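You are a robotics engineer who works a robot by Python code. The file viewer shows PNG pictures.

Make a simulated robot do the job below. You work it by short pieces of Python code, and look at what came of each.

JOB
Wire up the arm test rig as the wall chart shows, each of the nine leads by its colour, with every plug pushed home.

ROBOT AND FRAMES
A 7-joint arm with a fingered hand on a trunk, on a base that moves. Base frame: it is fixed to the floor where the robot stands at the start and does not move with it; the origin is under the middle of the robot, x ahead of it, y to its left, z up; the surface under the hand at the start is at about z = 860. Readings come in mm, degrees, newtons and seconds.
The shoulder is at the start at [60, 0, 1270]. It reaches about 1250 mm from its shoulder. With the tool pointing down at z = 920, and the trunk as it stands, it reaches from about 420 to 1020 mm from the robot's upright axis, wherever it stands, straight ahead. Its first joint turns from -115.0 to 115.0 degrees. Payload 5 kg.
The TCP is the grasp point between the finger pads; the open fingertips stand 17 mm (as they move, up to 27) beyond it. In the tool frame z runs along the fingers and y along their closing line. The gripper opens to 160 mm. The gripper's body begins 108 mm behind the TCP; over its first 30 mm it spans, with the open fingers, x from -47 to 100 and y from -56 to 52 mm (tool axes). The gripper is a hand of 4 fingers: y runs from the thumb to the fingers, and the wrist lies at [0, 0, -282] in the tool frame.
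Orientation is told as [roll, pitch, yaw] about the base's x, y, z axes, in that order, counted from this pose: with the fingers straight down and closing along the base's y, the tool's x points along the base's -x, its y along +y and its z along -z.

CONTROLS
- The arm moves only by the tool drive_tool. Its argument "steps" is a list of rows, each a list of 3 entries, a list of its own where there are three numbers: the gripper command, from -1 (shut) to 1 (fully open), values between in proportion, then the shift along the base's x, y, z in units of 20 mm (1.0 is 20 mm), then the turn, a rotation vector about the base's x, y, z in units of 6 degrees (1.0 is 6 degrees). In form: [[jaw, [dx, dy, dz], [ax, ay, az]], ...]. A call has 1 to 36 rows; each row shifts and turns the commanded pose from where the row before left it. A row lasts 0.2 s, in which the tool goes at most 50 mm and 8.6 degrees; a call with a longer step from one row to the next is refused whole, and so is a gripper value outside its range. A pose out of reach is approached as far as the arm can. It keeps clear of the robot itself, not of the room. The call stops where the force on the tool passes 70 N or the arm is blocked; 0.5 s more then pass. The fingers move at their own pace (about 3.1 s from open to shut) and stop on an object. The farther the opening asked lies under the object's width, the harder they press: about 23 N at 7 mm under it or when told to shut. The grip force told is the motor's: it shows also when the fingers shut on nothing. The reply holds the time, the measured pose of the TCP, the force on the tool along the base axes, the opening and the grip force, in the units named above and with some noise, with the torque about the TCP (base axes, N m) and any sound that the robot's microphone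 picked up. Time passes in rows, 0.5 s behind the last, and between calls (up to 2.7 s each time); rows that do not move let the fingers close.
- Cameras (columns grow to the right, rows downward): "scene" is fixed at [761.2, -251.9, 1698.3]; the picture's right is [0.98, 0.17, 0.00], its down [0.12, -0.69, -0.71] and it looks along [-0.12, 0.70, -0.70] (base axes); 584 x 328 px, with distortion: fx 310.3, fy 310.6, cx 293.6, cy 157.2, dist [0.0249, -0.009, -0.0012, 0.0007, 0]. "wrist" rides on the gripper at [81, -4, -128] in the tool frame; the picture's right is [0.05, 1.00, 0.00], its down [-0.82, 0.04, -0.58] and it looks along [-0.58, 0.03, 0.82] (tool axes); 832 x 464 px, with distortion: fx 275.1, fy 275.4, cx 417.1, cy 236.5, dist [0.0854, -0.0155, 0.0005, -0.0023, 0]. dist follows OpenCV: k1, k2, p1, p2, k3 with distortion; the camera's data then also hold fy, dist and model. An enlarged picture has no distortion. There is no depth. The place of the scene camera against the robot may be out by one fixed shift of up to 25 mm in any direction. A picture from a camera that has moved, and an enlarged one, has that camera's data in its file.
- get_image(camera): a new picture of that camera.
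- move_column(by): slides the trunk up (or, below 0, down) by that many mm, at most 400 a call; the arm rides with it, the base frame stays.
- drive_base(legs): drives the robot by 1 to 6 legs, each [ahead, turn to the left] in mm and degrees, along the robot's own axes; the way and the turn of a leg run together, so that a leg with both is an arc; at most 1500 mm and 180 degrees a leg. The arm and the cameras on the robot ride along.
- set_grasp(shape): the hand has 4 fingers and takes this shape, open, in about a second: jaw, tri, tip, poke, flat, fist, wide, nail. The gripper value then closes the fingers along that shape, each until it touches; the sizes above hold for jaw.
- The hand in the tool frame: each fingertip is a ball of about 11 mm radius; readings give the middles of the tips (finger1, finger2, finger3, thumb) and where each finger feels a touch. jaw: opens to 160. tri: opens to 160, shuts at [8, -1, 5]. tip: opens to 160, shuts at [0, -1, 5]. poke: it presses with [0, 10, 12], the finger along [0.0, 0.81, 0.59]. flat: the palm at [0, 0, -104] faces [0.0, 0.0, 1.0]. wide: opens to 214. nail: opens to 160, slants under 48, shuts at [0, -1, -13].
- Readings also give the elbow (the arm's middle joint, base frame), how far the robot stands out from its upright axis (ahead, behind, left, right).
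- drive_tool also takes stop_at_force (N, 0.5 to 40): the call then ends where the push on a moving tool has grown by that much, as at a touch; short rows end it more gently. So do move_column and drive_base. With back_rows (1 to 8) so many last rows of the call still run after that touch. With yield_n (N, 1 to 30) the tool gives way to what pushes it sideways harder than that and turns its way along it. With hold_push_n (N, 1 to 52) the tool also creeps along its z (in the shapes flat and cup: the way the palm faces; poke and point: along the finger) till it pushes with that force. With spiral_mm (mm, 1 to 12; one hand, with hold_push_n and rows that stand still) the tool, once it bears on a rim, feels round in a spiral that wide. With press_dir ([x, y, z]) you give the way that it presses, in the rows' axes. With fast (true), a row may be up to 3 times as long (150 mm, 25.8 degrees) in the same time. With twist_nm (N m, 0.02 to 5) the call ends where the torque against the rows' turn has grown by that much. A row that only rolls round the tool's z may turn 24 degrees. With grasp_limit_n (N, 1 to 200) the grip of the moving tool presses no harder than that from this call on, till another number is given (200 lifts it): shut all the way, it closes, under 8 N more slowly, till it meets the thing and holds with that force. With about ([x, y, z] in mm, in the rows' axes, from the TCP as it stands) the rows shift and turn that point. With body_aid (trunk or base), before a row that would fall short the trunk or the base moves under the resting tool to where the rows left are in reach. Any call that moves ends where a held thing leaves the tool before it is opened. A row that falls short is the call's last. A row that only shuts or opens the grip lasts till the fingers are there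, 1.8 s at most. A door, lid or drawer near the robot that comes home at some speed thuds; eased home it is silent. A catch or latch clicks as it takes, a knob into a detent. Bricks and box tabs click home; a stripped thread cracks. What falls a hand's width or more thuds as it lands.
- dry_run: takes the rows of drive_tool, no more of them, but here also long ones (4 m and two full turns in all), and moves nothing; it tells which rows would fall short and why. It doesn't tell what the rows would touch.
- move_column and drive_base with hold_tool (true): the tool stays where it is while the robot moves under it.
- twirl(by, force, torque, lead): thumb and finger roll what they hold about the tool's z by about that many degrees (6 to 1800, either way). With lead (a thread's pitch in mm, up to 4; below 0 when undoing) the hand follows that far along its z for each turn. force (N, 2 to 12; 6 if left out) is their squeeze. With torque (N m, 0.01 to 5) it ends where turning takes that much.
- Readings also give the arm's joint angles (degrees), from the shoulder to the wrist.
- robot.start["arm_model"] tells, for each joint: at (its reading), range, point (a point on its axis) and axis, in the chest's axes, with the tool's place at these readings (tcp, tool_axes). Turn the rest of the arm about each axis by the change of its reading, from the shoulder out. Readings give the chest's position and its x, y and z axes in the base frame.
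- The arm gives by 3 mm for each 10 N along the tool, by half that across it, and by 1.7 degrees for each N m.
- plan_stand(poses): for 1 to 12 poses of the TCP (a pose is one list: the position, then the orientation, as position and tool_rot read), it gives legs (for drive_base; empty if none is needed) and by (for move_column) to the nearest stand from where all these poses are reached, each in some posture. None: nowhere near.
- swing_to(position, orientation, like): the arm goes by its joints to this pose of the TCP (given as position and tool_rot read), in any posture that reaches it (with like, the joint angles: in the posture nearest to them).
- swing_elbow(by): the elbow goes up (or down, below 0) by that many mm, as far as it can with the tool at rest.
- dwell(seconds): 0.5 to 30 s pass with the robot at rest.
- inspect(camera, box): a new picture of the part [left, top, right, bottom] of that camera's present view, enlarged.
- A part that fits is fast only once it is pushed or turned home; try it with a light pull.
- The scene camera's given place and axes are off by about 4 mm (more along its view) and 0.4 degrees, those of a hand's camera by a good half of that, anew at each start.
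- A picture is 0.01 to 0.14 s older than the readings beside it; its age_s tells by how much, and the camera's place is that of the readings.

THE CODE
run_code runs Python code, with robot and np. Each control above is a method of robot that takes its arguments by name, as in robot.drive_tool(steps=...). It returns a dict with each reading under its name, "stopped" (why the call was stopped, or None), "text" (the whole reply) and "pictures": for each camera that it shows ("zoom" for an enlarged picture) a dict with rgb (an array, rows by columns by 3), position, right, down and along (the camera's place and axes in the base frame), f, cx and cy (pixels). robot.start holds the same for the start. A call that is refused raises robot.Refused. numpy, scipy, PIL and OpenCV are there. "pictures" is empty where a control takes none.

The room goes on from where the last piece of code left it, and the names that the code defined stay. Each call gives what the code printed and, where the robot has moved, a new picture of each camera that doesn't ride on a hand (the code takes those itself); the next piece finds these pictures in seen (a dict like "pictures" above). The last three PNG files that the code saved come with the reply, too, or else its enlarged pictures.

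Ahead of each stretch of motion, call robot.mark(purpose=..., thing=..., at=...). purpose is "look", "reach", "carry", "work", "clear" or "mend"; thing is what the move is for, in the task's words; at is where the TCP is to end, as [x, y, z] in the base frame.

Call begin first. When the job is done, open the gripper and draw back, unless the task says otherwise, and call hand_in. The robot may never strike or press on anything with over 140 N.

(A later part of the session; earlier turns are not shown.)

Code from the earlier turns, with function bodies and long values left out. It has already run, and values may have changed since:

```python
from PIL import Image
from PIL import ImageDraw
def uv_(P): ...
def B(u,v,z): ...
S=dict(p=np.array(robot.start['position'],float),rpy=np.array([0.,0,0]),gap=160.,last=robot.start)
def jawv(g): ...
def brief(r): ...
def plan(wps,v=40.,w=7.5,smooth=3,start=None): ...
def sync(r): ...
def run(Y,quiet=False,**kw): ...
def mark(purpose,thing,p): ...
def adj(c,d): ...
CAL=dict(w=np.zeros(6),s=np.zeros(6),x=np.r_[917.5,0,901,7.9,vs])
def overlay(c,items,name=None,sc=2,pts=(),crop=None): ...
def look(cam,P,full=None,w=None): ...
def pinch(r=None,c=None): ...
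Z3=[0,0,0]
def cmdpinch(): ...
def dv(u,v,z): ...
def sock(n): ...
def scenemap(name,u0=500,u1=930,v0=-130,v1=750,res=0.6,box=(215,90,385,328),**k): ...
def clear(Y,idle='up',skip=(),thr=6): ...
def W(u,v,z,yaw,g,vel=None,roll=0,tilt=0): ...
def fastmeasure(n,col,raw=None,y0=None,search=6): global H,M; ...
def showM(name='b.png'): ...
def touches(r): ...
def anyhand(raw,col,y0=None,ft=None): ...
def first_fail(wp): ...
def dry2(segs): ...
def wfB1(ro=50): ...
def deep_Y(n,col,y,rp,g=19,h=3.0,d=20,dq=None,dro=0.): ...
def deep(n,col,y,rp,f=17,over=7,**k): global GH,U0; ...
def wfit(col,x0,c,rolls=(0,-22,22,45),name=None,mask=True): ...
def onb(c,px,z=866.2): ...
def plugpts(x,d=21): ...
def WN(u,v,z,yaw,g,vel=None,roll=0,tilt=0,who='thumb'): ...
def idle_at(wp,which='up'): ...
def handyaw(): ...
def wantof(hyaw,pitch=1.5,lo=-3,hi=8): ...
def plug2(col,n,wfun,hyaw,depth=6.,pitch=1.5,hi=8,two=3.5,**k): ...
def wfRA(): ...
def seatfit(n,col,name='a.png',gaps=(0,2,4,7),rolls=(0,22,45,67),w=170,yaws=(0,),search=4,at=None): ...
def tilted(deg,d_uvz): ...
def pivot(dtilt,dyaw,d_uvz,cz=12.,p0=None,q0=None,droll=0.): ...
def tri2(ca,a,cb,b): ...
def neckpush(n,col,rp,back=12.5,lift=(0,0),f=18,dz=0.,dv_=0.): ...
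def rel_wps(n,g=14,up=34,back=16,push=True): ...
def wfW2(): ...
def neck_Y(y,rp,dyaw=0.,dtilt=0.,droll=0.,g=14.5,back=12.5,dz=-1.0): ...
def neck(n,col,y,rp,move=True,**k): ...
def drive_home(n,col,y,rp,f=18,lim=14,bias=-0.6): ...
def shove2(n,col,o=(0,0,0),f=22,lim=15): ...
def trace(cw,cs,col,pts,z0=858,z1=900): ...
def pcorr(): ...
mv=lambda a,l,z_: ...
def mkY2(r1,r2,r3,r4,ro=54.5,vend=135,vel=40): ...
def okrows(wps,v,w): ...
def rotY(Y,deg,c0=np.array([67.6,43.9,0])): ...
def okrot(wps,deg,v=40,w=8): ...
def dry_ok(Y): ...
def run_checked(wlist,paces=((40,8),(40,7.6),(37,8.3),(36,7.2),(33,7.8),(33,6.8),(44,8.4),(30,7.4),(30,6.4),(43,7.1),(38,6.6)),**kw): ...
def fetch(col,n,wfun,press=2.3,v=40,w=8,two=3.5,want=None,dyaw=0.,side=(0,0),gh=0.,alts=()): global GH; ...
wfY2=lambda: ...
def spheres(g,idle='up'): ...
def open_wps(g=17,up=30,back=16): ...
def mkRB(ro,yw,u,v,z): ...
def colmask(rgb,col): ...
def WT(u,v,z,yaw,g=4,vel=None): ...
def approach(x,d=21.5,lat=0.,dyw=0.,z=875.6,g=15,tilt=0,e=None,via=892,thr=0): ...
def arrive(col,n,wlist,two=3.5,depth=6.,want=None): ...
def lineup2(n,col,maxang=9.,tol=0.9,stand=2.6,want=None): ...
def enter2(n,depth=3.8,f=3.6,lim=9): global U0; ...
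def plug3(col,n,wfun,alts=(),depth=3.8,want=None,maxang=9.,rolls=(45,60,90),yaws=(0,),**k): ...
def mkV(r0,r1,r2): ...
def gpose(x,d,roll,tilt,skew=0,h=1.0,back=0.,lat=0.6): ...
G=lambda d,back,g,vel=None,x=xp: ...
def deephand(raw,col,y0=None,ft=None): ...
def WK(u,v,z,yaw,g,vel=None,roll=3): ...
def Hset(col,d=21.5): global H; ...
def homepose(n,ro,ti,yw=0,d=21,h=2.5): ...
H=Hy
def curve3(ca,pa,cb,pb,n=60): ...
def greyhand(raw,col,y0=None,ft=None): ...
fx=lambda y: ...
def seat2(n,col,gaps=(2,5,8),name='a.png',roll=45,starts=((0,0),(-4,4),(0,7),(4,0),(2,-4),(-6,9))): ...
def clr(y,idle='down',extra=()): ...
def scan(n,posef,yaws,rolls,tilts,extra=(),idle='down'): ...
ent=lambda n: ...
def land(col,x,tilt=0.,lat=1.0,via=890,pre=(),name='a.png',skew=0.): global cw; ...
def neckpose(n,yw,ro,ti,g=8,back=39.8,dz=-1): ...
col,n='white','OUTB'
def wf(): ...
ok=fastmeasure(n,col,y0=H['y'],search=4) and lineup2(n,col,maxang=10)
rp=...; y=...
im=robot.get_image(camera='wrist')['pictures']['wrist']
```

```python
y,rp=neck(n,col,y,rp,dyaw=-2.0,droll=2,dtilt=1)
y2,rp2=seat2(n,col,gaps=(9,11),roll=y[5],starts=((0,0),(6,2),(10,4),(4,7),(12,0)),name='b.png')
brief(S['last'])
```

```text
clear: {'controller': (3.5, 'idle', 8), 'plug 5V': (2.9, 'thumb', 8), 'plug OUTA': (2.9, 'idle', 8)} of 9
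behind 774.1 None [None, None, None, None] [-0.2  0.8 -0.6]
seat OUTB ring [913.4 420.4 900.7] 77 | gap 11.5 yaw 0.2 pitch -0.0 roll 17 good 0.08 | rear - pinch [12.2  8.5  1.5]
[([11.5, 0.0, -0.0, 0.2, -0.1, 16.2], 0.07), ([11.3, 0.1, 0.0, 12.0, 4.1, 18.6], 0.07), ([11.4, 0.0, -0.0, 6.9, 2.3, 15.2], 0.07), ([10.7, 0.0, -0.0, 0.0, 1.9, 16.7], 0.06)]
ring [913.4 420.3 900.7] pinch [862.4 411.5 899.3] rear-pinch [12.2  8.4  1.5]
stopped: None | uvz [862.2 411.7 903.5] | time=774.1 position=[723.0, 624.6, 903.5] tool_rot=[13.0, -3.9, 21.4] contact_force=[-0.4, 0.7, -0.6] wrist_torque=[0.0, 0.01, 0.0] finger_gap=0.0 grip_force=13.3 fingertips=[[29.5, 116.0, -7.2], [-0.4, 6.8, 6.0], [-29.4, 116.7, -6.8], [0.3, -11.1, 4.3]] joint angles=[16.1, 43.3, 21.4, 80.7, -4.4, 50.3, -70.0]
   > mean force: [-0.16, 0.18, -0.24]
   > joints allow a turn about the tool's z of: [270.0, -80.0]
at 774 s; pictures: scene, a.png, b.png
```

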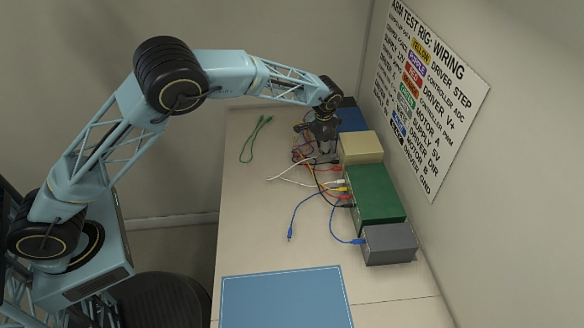

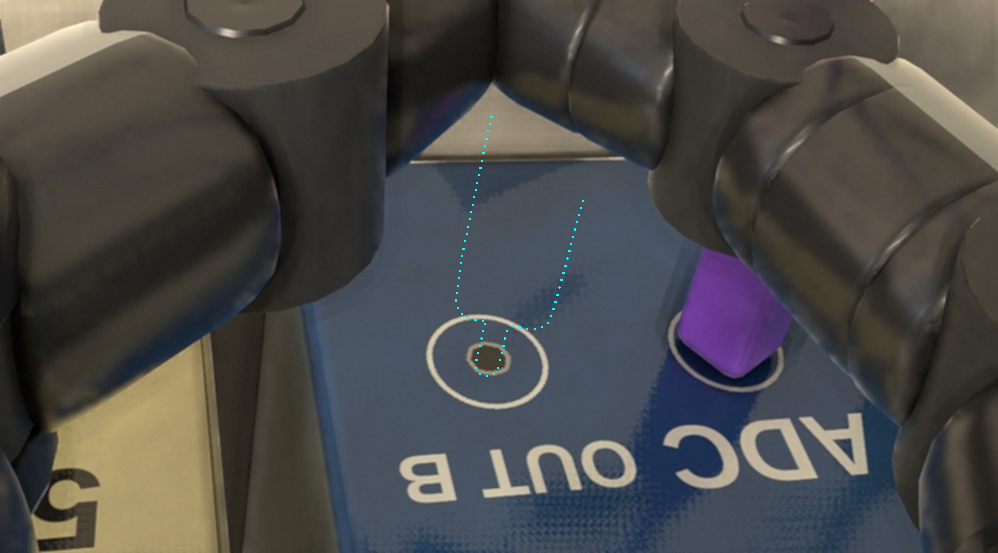

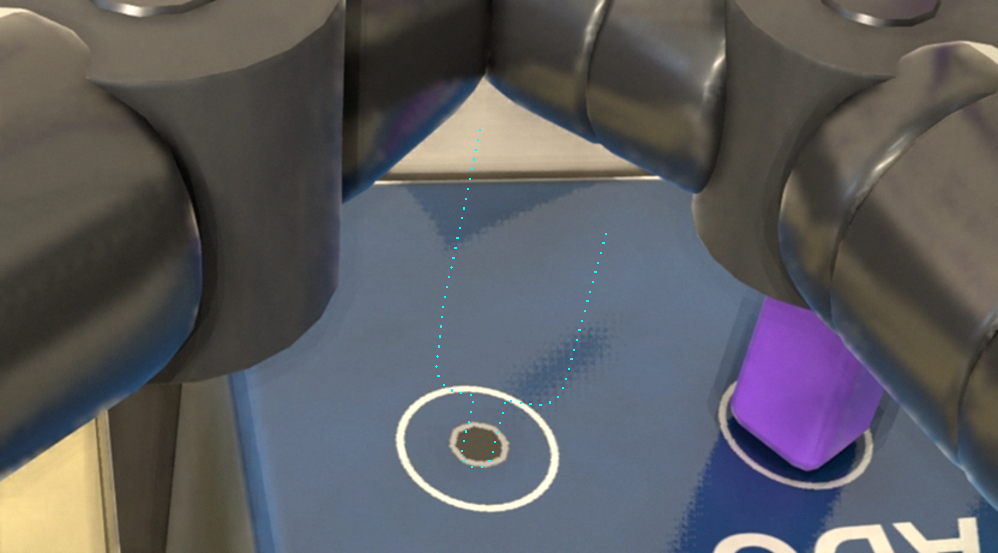

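```python
im=robot.get_image(camera='wrist')['pictures']['wrist']
Image.fromarray(np.clip(np.asarray(im['rgb'])*1.3,0,255).astype(np.uint8)).resize((1248,696),Image.BICUBIC).save('w.png')
T=scenemap('m.png',u0=620,u1=930,v0=-20,v1=600,res=0.5)
c=look('scene',[850,400,870],w=60); overlay(c,[],'a.png',2)
```

```text
at 774 s; pictures: w.png, m.png, a.png
```

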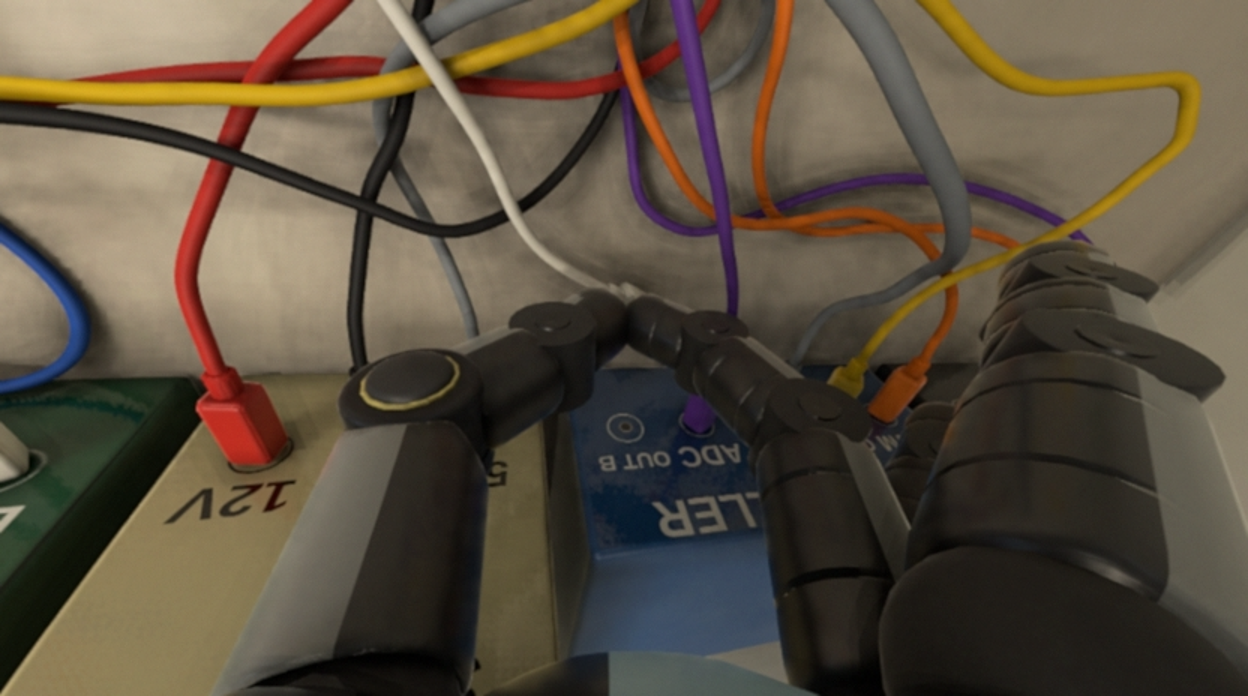

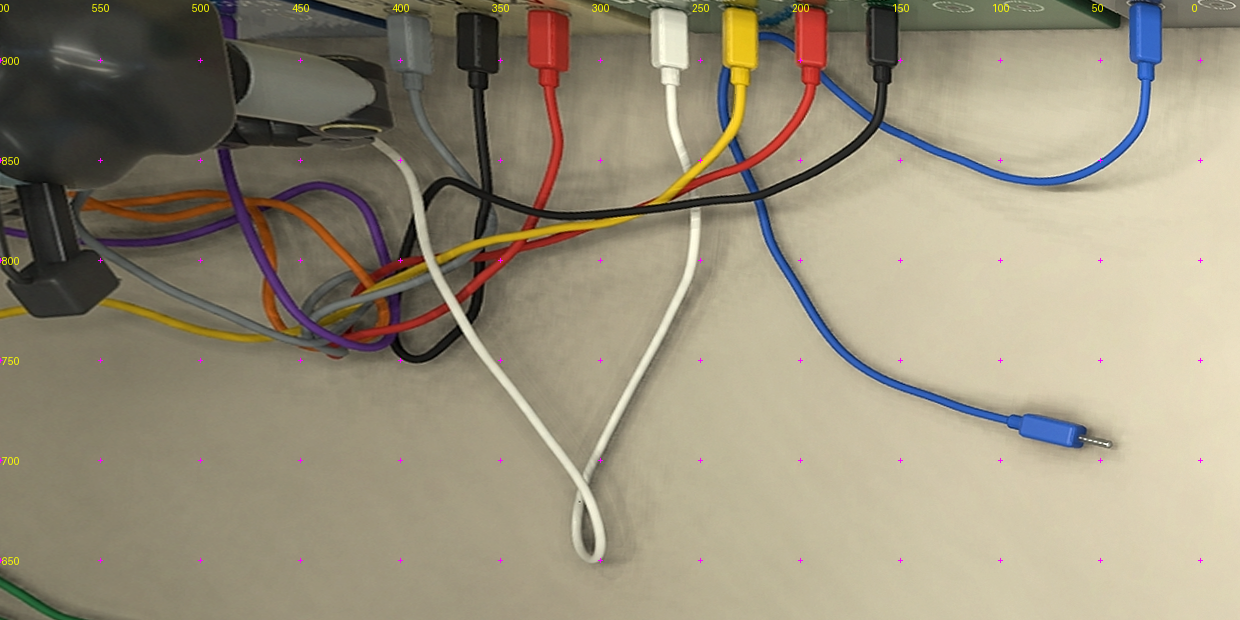

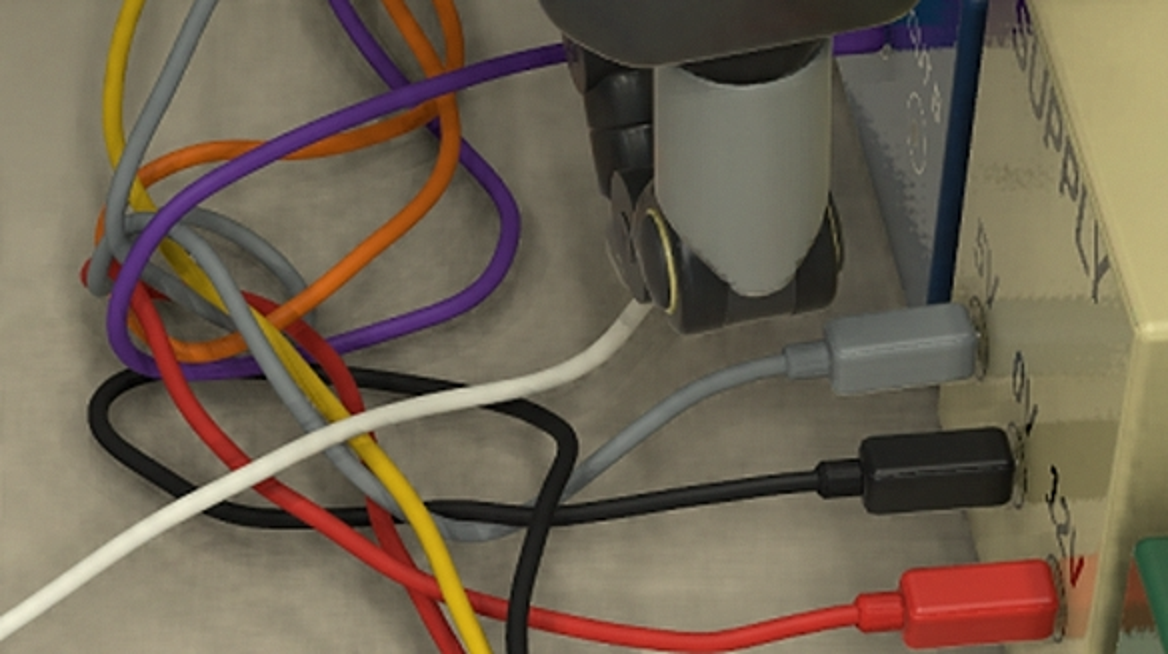

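```python
cw_=look('wrist',[825,395,885],w=330); cs_=look('scene',[815,385,885],w=52)
def grid(c,name,sc=1.4,step=50):
    I=Image.fromarray(np.clip(np.asarray(c['rgb'],float)*1.3,0,255).astype(np.uint8)); w0,h0=I.size; I=I.resize((int(w0*sc),int(h0*sc)),Image.BICUBIC); D=ImageDraw.Draw(I)
    for a in range(0,w0,step):
        D.text((a*sc,0),str(a),fill=(255,255,0))
        for b in range(0,h0,step): D.line([a*sc-2,b*sc,a*sc+2,b*sc],fill=(255,0,255)); D.line([a*sc,b*sc-2,a*sc,b*sc+2],fill=(255,0,255))
    for b in range(0,h0,step): D.text((0,b*sc),str(b),fill=(255,255,0))
    I.save(name)
grid(cw_,'a.png',1.5); grid(cs_,'b.png',2)
c=look('wrist',sock('OUTB'),w=40); overlay(c,[],'c.png',1.0)
print(cw_['rgb'].shape,cs_['rgb'].shape)
```

```text
(461, 832, 3) (327, 584, 3)
at 774 s; pictures: a.png, b.png, c.png
```

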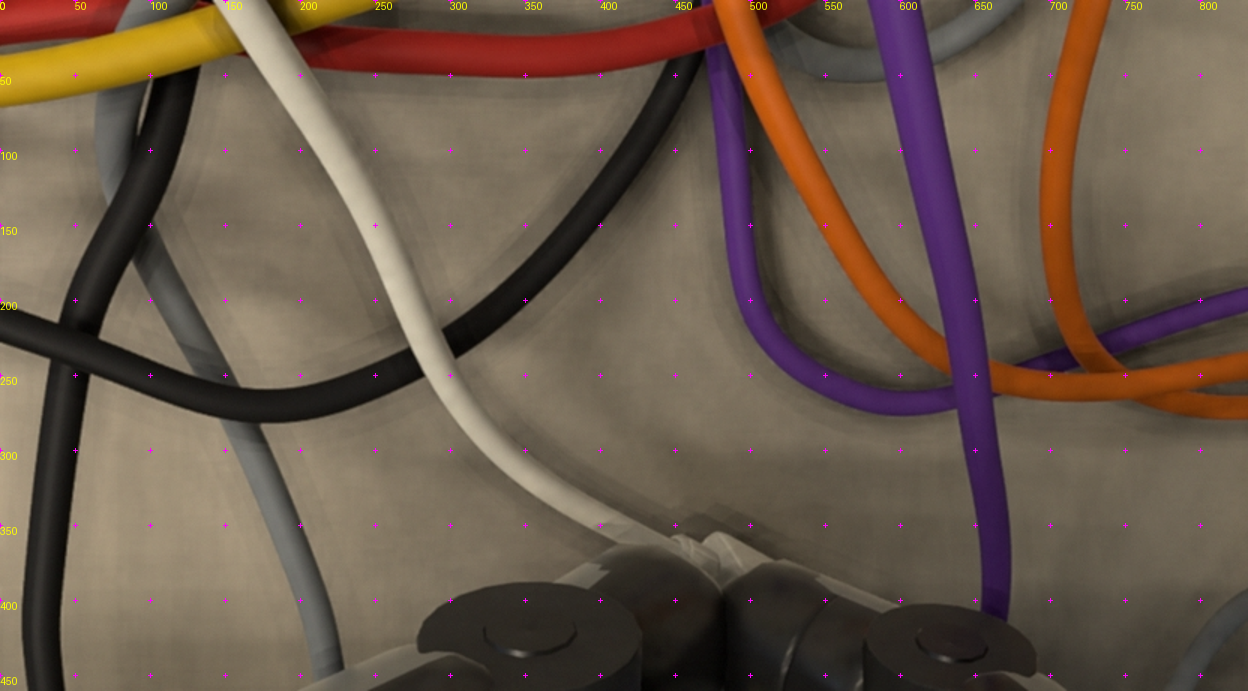

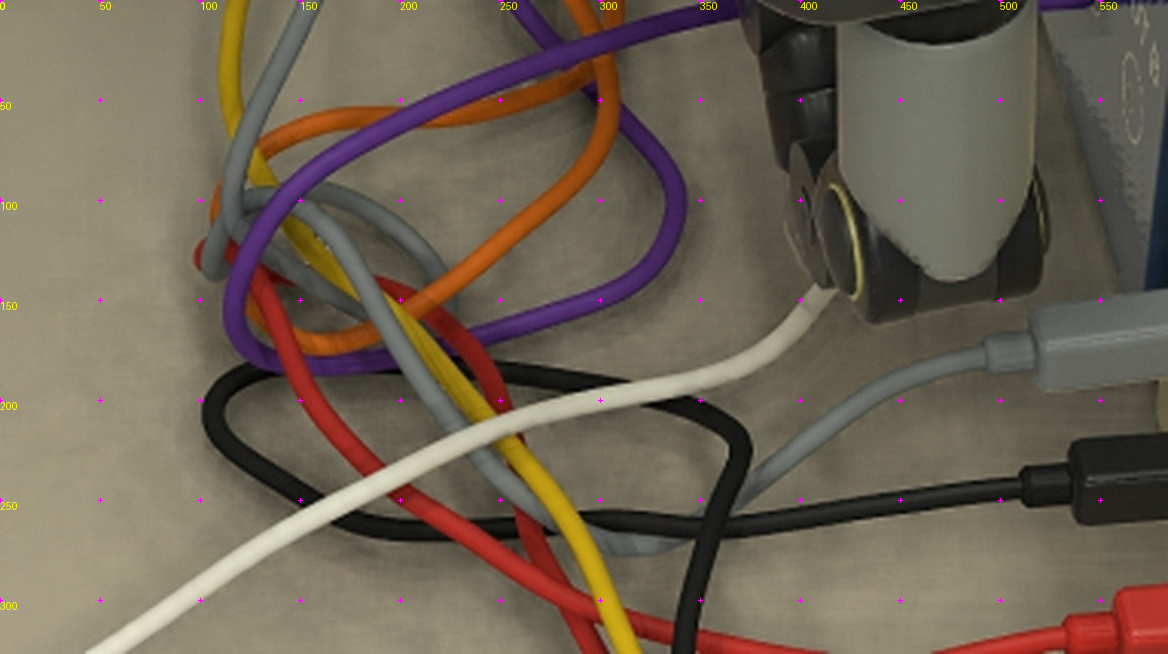

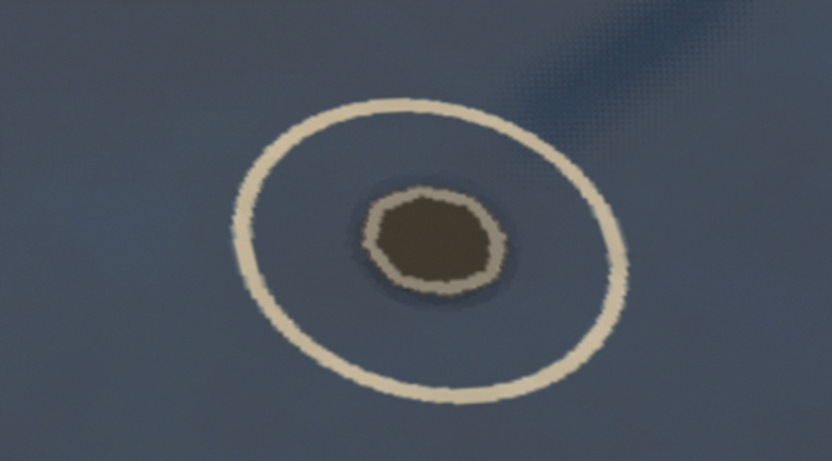

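```python
pa=[(160,5),(190,50),(222,100),(250,150),(270,200),(297,250),(330,295),(370,328),(410,350)]
pb=[(50,325),(100,294),(150,265),(200,237),(250,214),(300,198),(350,188),(385,172),(412,146)]
print('white'); _=curve3(cw_,pa,cs_,pb)
print('black'); _=curve3(cw_,[(455,45),(410,130),(350,195),(300,228),(240,256),(180,271),(120,258),(50,233)],cs_,[(200,178),(260,186),(300,193),(340,202),(362,212),(370,228),(360,255),(348,290),(342,325)])
print('yellow'); _=curve3(cw_,[(5,57),(60,47),(120,30),(210,5)],cs_,[(160,128),(200,160),(235,198),(258,226),(285,260),(300,295),(312,325)])
print(onb(cw_,(455,363)),onb(cw_,(478,365)))
full=robot.get_image(camera='wrist')['pictures']['wrist']; cf=adj(full,CAL['w']); cf['raw']=full
print('white further'); _=curve3(cf,[(257,2),(270,20),(283,38),(297,60)],cs_,pb)
```

```text
white
(160, 5) (array([795.2, 355.4, 894.6]), np.float64(0.07))
(190, 50) (array([800.2, 358.7, 893.3]), np.float64(0.18))
(222, 100) (array([806.6, 362.7, 891.5]), np.float64(0.07))
(250, 150) (array([813.8, 366.5, 889.4]), np.float64(0.09))
(270, 200) (array([822. , 369.6, 887.5]), np.float64(0.12))
(297, 250) (array([831.5, 374.4, 884.5]), np.float64(0.0))
(330, 295) (array([841.1, 380.9, 881.7]), np.float64(0.21))
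(370, 328) (array([849.5, 389.8, 878.4]), np.float64(0.11))
(410, 350) (array([856.1, 399.7, 874.9]), np.float64(0.08))
black
(455, 45) (array([797.6, 403.2, 862.6]), np.float64(0.03))
(410, 130) (array([813.1, 396.1, 864.4]), np.float64(0.14))
(350, 195) (array([824.9, 384.7, 870.6]), np.float64(0.09))
(300, 228) (array([830.1, 375.1, 877.1]), np.float64(0.04))
(240, 256) (array([837.9, 363.9, 873.9]), np.float64(0.03))
(180, 271) (array([835.2, 354.6, 889.4]), np.float64(0.25))
(120, 258) (array([827.8, 347.9, 903. ]), np.float64(0.04))
(50, 233) (array([829.6, 335.8, 891.2]), np.float64(0.02))
yellow
(5, 57) (array([804.7, 334.8, 892.8]), np.float64(0.01))
(60, 47) (array([802.6, 341.7, 892.2]), np.float64(0.0))
(120, 30) (array([799.4, 349.6, 891.7]), np.float64(0.06))
(210, 5) (array([794.7, 361.5, 890.3]), np.float64(0.07))
[863.69762088 413.02484605 866.2       ] [863.95536886 418.9396202  866.2       ]
white further
(257, 2) (array([786.1, 348.8, 897.1]), np.float64(0.01))
(270, 20) (array([789.7, 351.4, 896.2]), np.float64(0.04))
(283, 38) (array([793.7, 354.3, 895.1]), np.float64(0.21))
(297, 60) (array([799.2, 357.8, 893.8]), np.float64(0.19))
at 774 s; pictures: none, as the robot has not moved
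```

```python
sync(S['last']); S['gap']=0.
wps=[W(852,411,928,7,8,25,roll=13,tilt=3),W(805,370,945,25,16,roll=9),W(760,329,925,35,16,20,roll=7)]
Y=plan(wps,v=36,w=8); clear(Y[1:],'both',thr=8); print(len(Y),dry_ok(Y))
mark('mend','white lead, to lift its fallen plug out',wps[-1][0]); r=run(Y)
cw_=look('wrist',[760,329,893],w=330); cs_=look('scene',[750,320,890],w=60)
grid(cw_,'a.png',1.5); grid(cs_,'b.png',2)
im=robot.get_image(camera='wrist')['pictures']['wrist']
Image.fromarray(np.clip(np.asarray(im['rgb'])*1.3,0,255).astype(np.uint8)).resize((1248,696),Image.BICUBIC).save('w.png')
```

```text
clear: {} of 9
10 True
stopped: None | uvz [761.2 331.1 927.8] | time=776.4 position=[646.9, 520.2, 927.8] tool_rot=[7.0, -0.2, 50.0] contact_force=[0.2, -0.6, 0.5] wrist_torque=[0.03, 0.02, -0.06] finger_gap=17.0 grip_force=0.0 fingertips=[[29.6, 125.0, -14.9], [-0.9, 18.9, 5.5], [-29.9, 124.6, -14.5], [0.0, -20.5, 4.3]] joint angles=[23.5, 34.2, 27.5, 94.6, -9.9, 55.7, -94.0]
   > joints allow a turn about the tool's z of: [300.0, -20.0]
   err [ 0.2  2.7 -2.1] rows 9
at 776 s; pictures: scene, a.png, b.png, w.png
```

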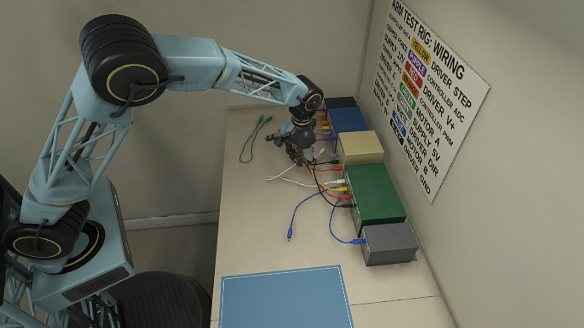

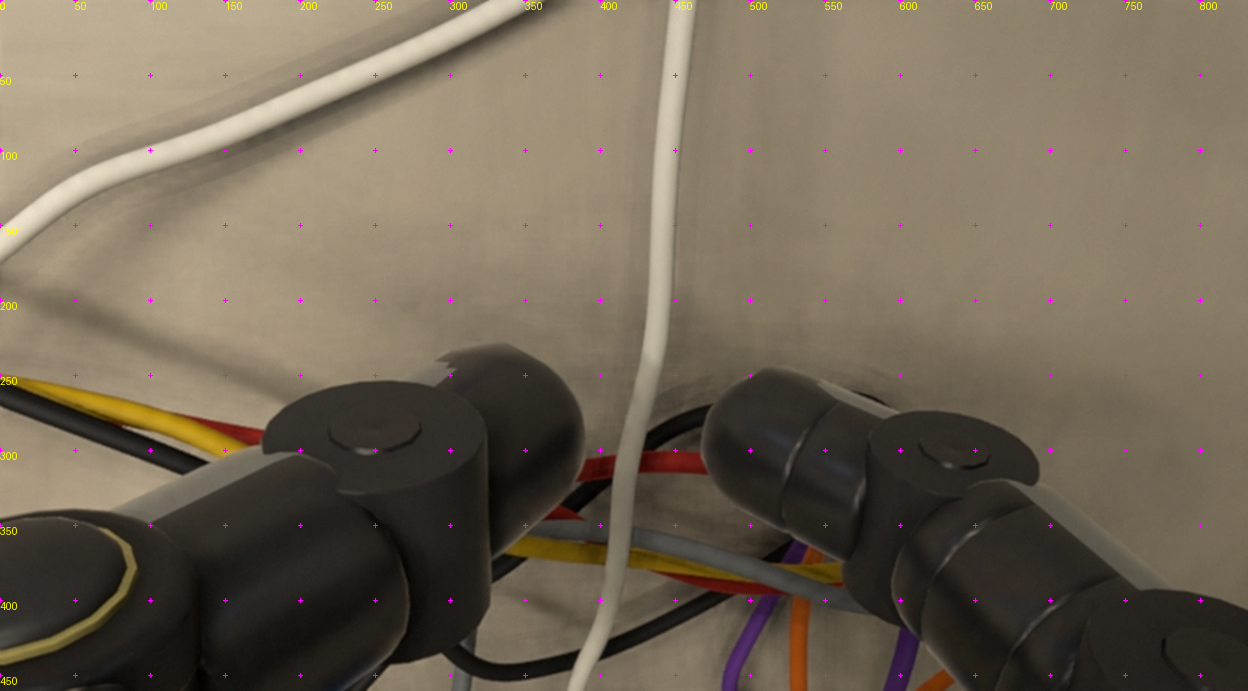

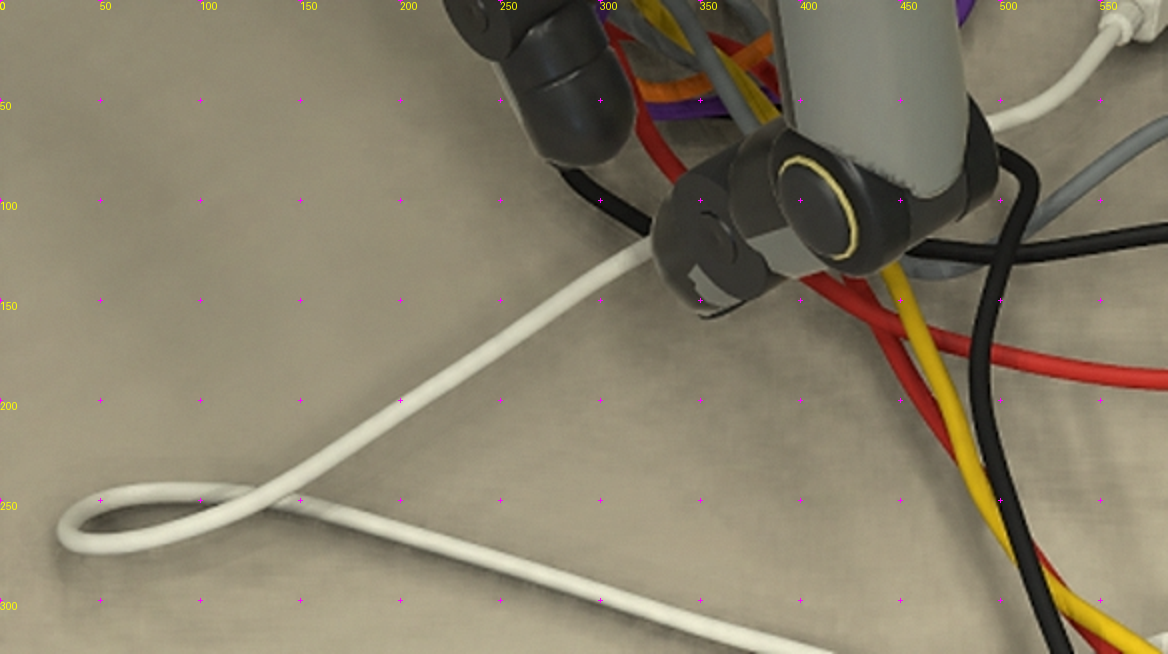

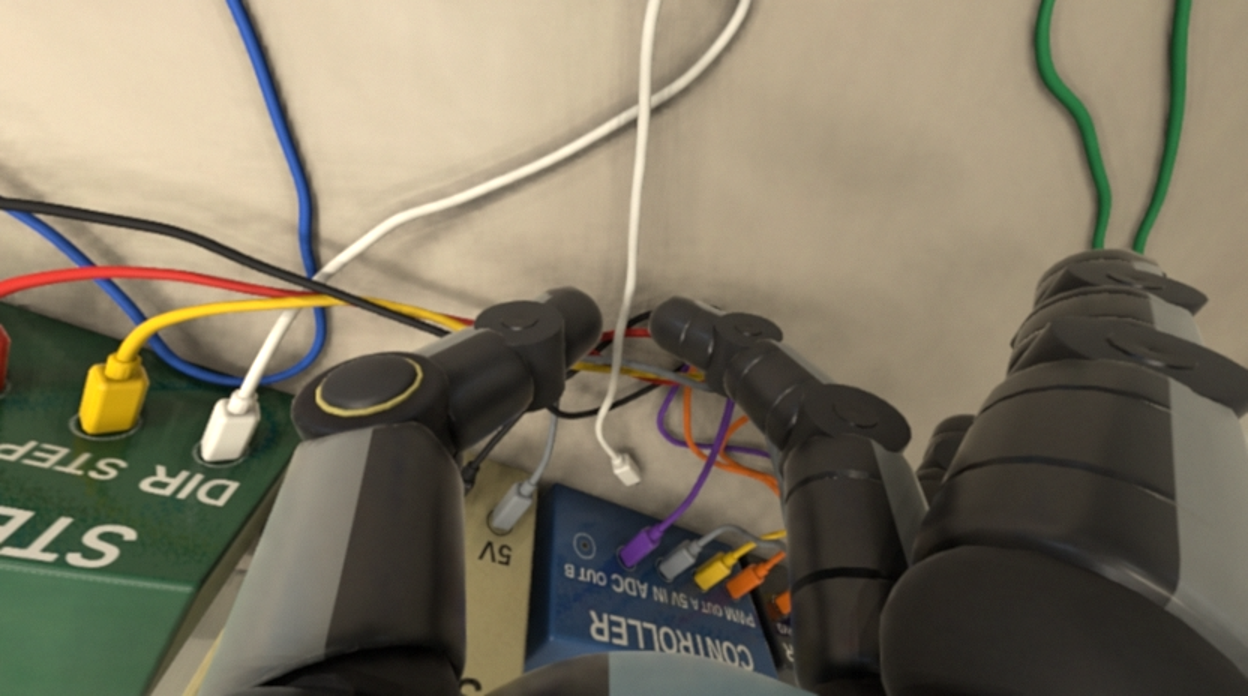

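```python
pa=[(456,5),(449,60),(443,120),(441,180),(435,235),(425,275),(417,320),(412,370)]
pb=[(130,250),(165,225),(200,202),(250,170),(300,136),(326,122),(380,96),(440,78),(497,62)]
_=curve3(cw_,pa,cs_,pb)
print('pinch',pinch(c=cw_).round(1),cmdpinch().round(1))
T=scenemap('m.png',u0=620,u1=930,v0=100,v1=600,res=0.5)
```

```text
(456, 5) (array([715.2, 305.8, 892.9]), np.float64(0.13))
(449, 60) (array([724.3, 311. , 894.3]), np.float64(0.17))
(443, 120) (array([734.7, 317.3, 896.3]), np.float64(0.24))
(441, 180) (array([745.6, 325.3, 897. ]), np.float64(0.12))
(435, 235) (array([757.1, 332.5, 897.7]), np.float64(0.18))
(425, 275) (array([766.6, 336.6, 899.3]), np.float64(0.0))
(417, 320) (array([778.3, 343.1, 899. ]), np.float64(0.23))
(412, 370) (array([795.1, 354.8, 893.4]), np.float64(0.15))
pinch [762.5 330.9 922.9] [760. 329. 925.]
at 776 s; pictures: m.png
```

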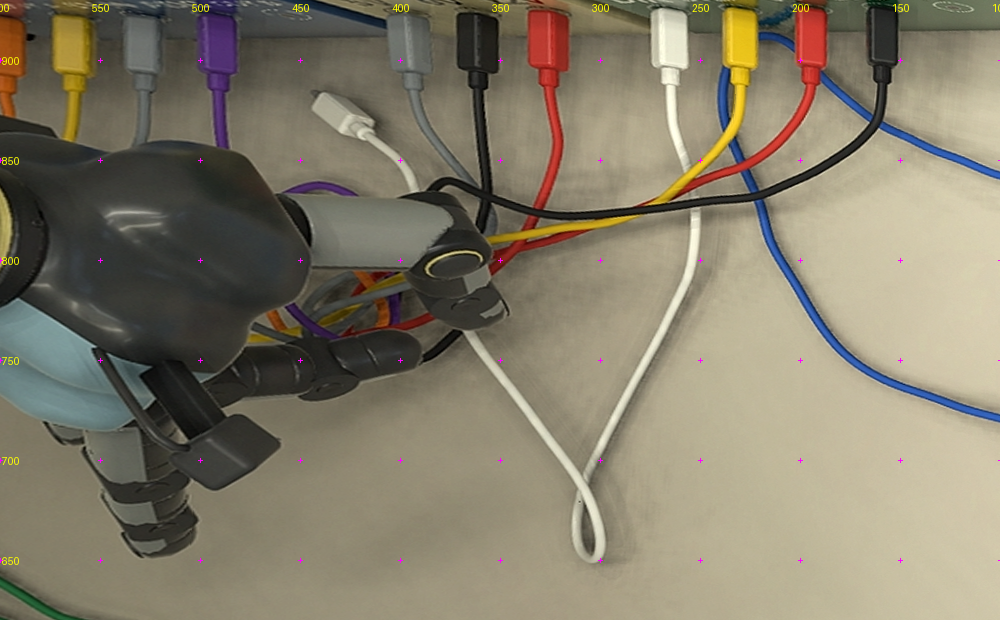

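```python
tg=np.array([758.,332.6,897.6])
wps=[W(tg[0]-1.2,tg[1]-1,906,34,14,12,roll=7),W(tg[0]-1.2,tg[1]-1,tg[2]+0.3,34,12,5,roll=7)]
mark('mend','white lead, pinch its cord',wps[-1][0]); r=run(plan(wps,smooth=1),quiet=True,grasp_limit_n=14)
print(r['stopped'],pinch().round(1),touches(r))
d=tg-pinch()
r=robot.drive_tool(steps=[[jawv(6),dv(*(d*0.6)),Z3],[-1,Z3,Z3],[-1,Z3,Z3],[-1,dv(0,0,4),Z3]],grasp_limit_n=14); S['last']=r; sync(r); S['gap']=0.; brief(r)
c=look('wrist',pinch(),w=200); overlay(c,[],'a.png',1.2,pts=[pinch(c=c)])
```

```text
None [757.9 331.5 895.3] [None, None, None, None]
stopped: None | uvz [757.1 334.2 907.2] | time=779.3 position=[642.1, 522.1, 907.2] tool_rot=[7.0, 0.0, 49.0] contact_force=[0.1, 0.5, 0.7] wrist_torque=[-0.02, 0.01, 0.01] finger_gap=0.0 grip_force=13.9 fingertips=[[30.5, 114.4, -6.1], [0.3, 8.9, 6.4], [-30.5, 114.2, -6.6], [-0.2, -12.7, 4.2]] joint angles=[22.9, 35.2, 26.9, 96.0, -10.2, 53.3, -92.7]
   > joints allow a turn about the tool's z of: [300.0, -20.0]
at 779 s; pictures: scene, a.png
```

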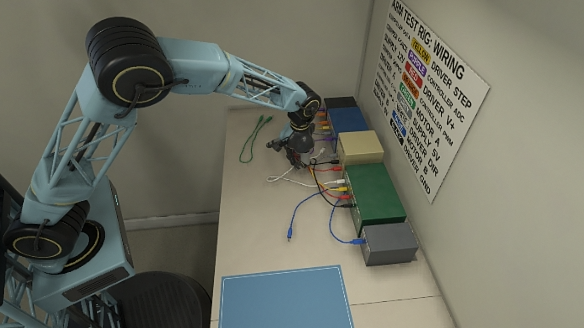

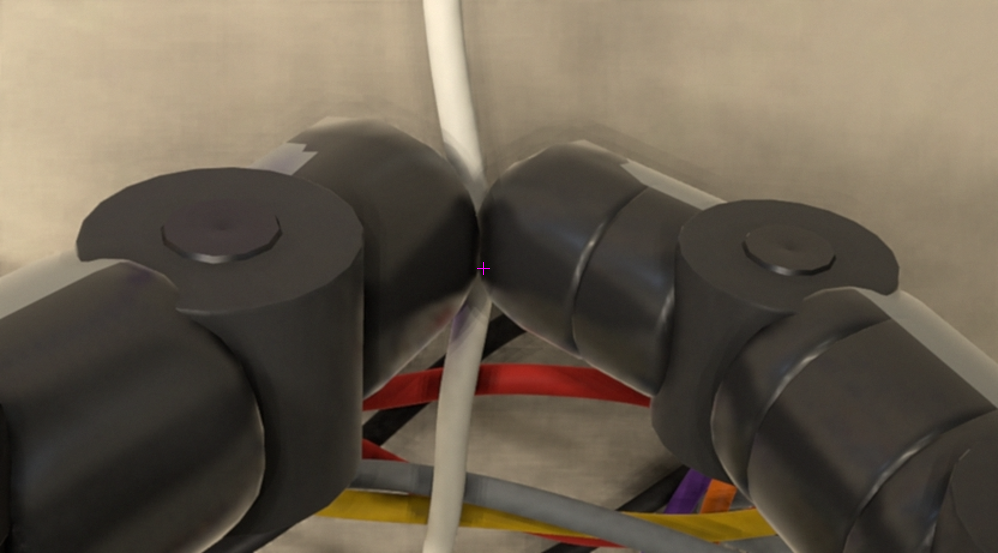

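```python
wps=[W(775,350,945,34,0,roll=5),W(812,380,1000,34,0,roll=3),W(818,386,1048,30,0,25,roll=3)]
Y=plan(wps,v=26,w=8); clear(Y[1:],'both',thr=12); print(len(Y),dry_ok(Y))
mark('mend','white lead, lift its plug out',wps[-1][0]); r=run(Y,grasp_limit_n=14)
im=robot.get_image(camera='wrist')['pictures']['wrist']
Image.fromarray(np.clip(np.asarray(im['rgb'])*1.3,0,255).astype(np.uint8)).resize((1248,696),Image.BICUBIC).save('w.png')
cs_=look('scene',[790,350,950],w=150); grid(cs_,'b.png',2)
```

```text
clear: {} of 9
10 True
stopped: None | uvz [ 819.5  385.1 1052.8] | time=781.7 position=[688.8, 587.7, 1052.8] tool_rot=[3.3, -0.2, 45.3] contact_force=[0.2, 0.1, -0.2] wrist_torque=[-0.02, 0.01, 0.0] finger_gap=0.0 grip_force=14.1 fingertips=[[30.7, 108.6, -2.1], [0.3, 8.9, 6.4], [-29.9, 93.6, 4.8], [-0.2, -12.7, 4.2]] joint angles=[15.9, 35.7, 25.4, 74.1, -11.7, 73.0, -86.3]
   > joints allow a turn about the tool's z of: [280.0, -90.0]
   err [ 1.5 -0.3 -0.1] rows 9
at 783 s; pictures: scene, w.png, b.png
```

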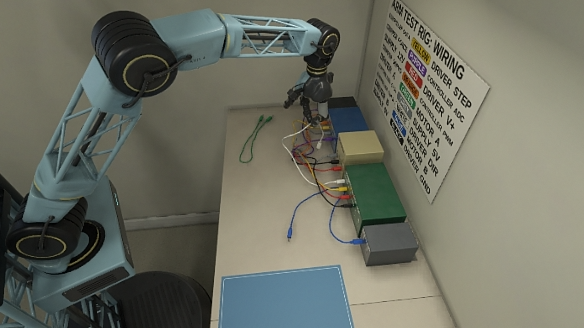

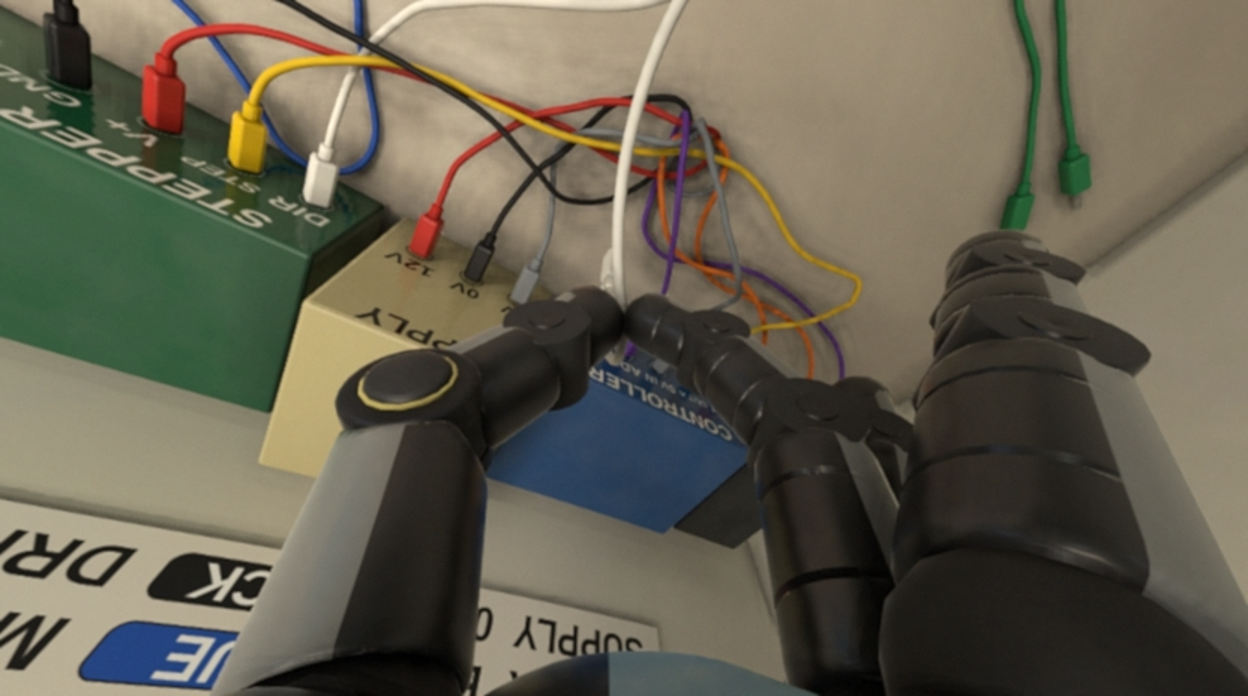

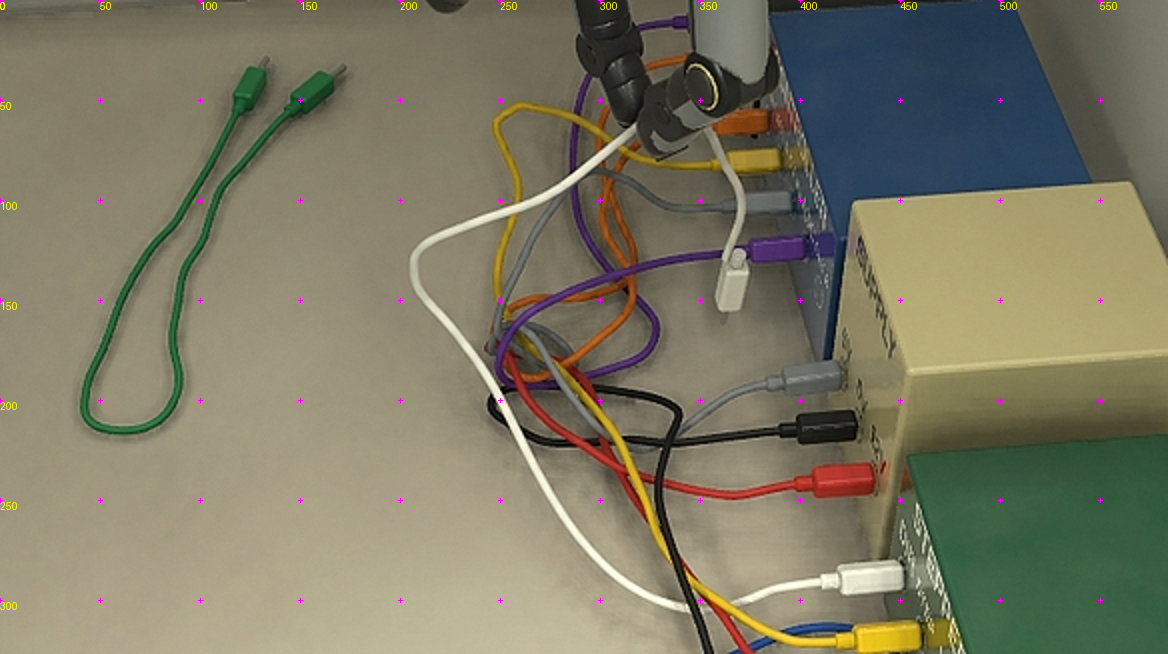

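```python
cw_=look('wrist',[850,405,905],w=150); cs_=look('scene',[850,405,905],w=40)
grid(cw_,'a.png',1.2); grid(cs_,'b.png',1.6)
```

```text
at 784 s; pictures: a.png, b.png
```

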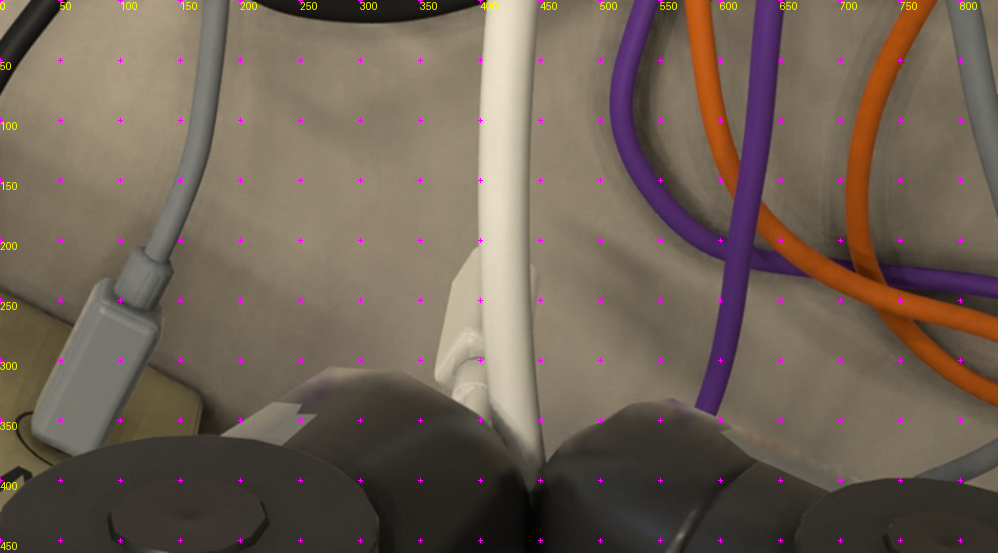

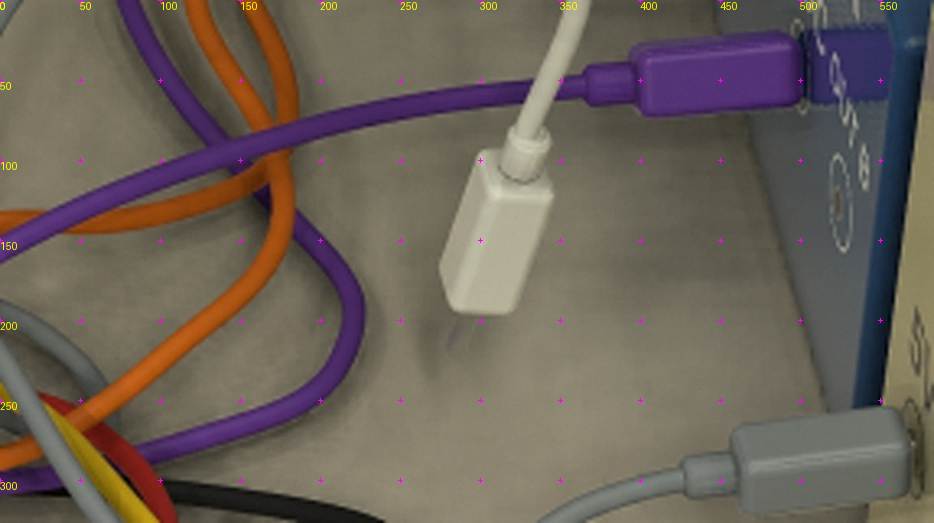

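```python
print('neck end',tri2(cw_,(394,328),cs_,(331,86)))
print('front',tri2(cw_,(412,232),cs_,(299,178)))
print('pinch',pinch(c=cw_).round(1))
```

```text
neck end (array([858.2, 404.5, 932.6]), np.float64(0.5))
front (array([851.8, 405.7, 900.6]), np.float64(0.3))
pinch [ 820.4  383.4 1048.4]
at 784 s; pictures: none, as the robot has not moved
```

```python
wps=[W(790,350,1062,24,0,roll=3),W(715,338,1058,15,0,roll=3),W(700,336,1035,15,0,14,roll=3),W(690,334,1018,15,0,12,roll=3),W(651,327,1003,15,0,20,roll=3),W(615,318,973,15,0,20,roll=3),W(588,311,935,15,0,20,roll=3),W(574,307,903,15,0,16,roll=3)]
Y=plan(wps,v=24,w=8); clear(Y[1:],'both',thr=12); print(len(Y),dry_ok(Y))
mark('mend','white plug, lay it on the free bench',wps[-1][0]); r=run(Y,grasp_limit_n=14)
im=robot.get_image(camera='wrist')['pictures']['wrist']
Image.fromarray(np.clip(np.asarray(im['rgb'])*1.3,0,255).astype(np.uint8)).resize((1248,696),Image.BICUBIC).save('w.png')
T=scenemap('m.png',u0=500,u1=930,v0=0,v1=600,res=0.6)
```

```text
clear: {} of 20
21 True
stopped: None | uvz [575.1 305.6 908.9] | time=789.0 position=[474.1, 446.5, 908.9] tool_rot=[3.2, -0.1, 30.4] contact_force=[0.0, -0.7, 0.0] wrist_torque=[0.0, 0.01, 0.01] finger_gap=0.0 grip_force=14.1 fingertips=[[30.7, 108.6, -2.1], [0.3, 8.9, 6.4], [-29.9, 93.6, 4.8], [-0.2, -12.7, 4.2]] joint angles=[18.1, 16.8, 24.0, 124.0, -5.8, 39.8, -70.8]
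   > joints allow a turn about the tool's z of: [260.0, -40.0]
   err [ 1.3 -0.9  1. ] rows 20
at 789 s; pictures: scene, w.png, m.png
```

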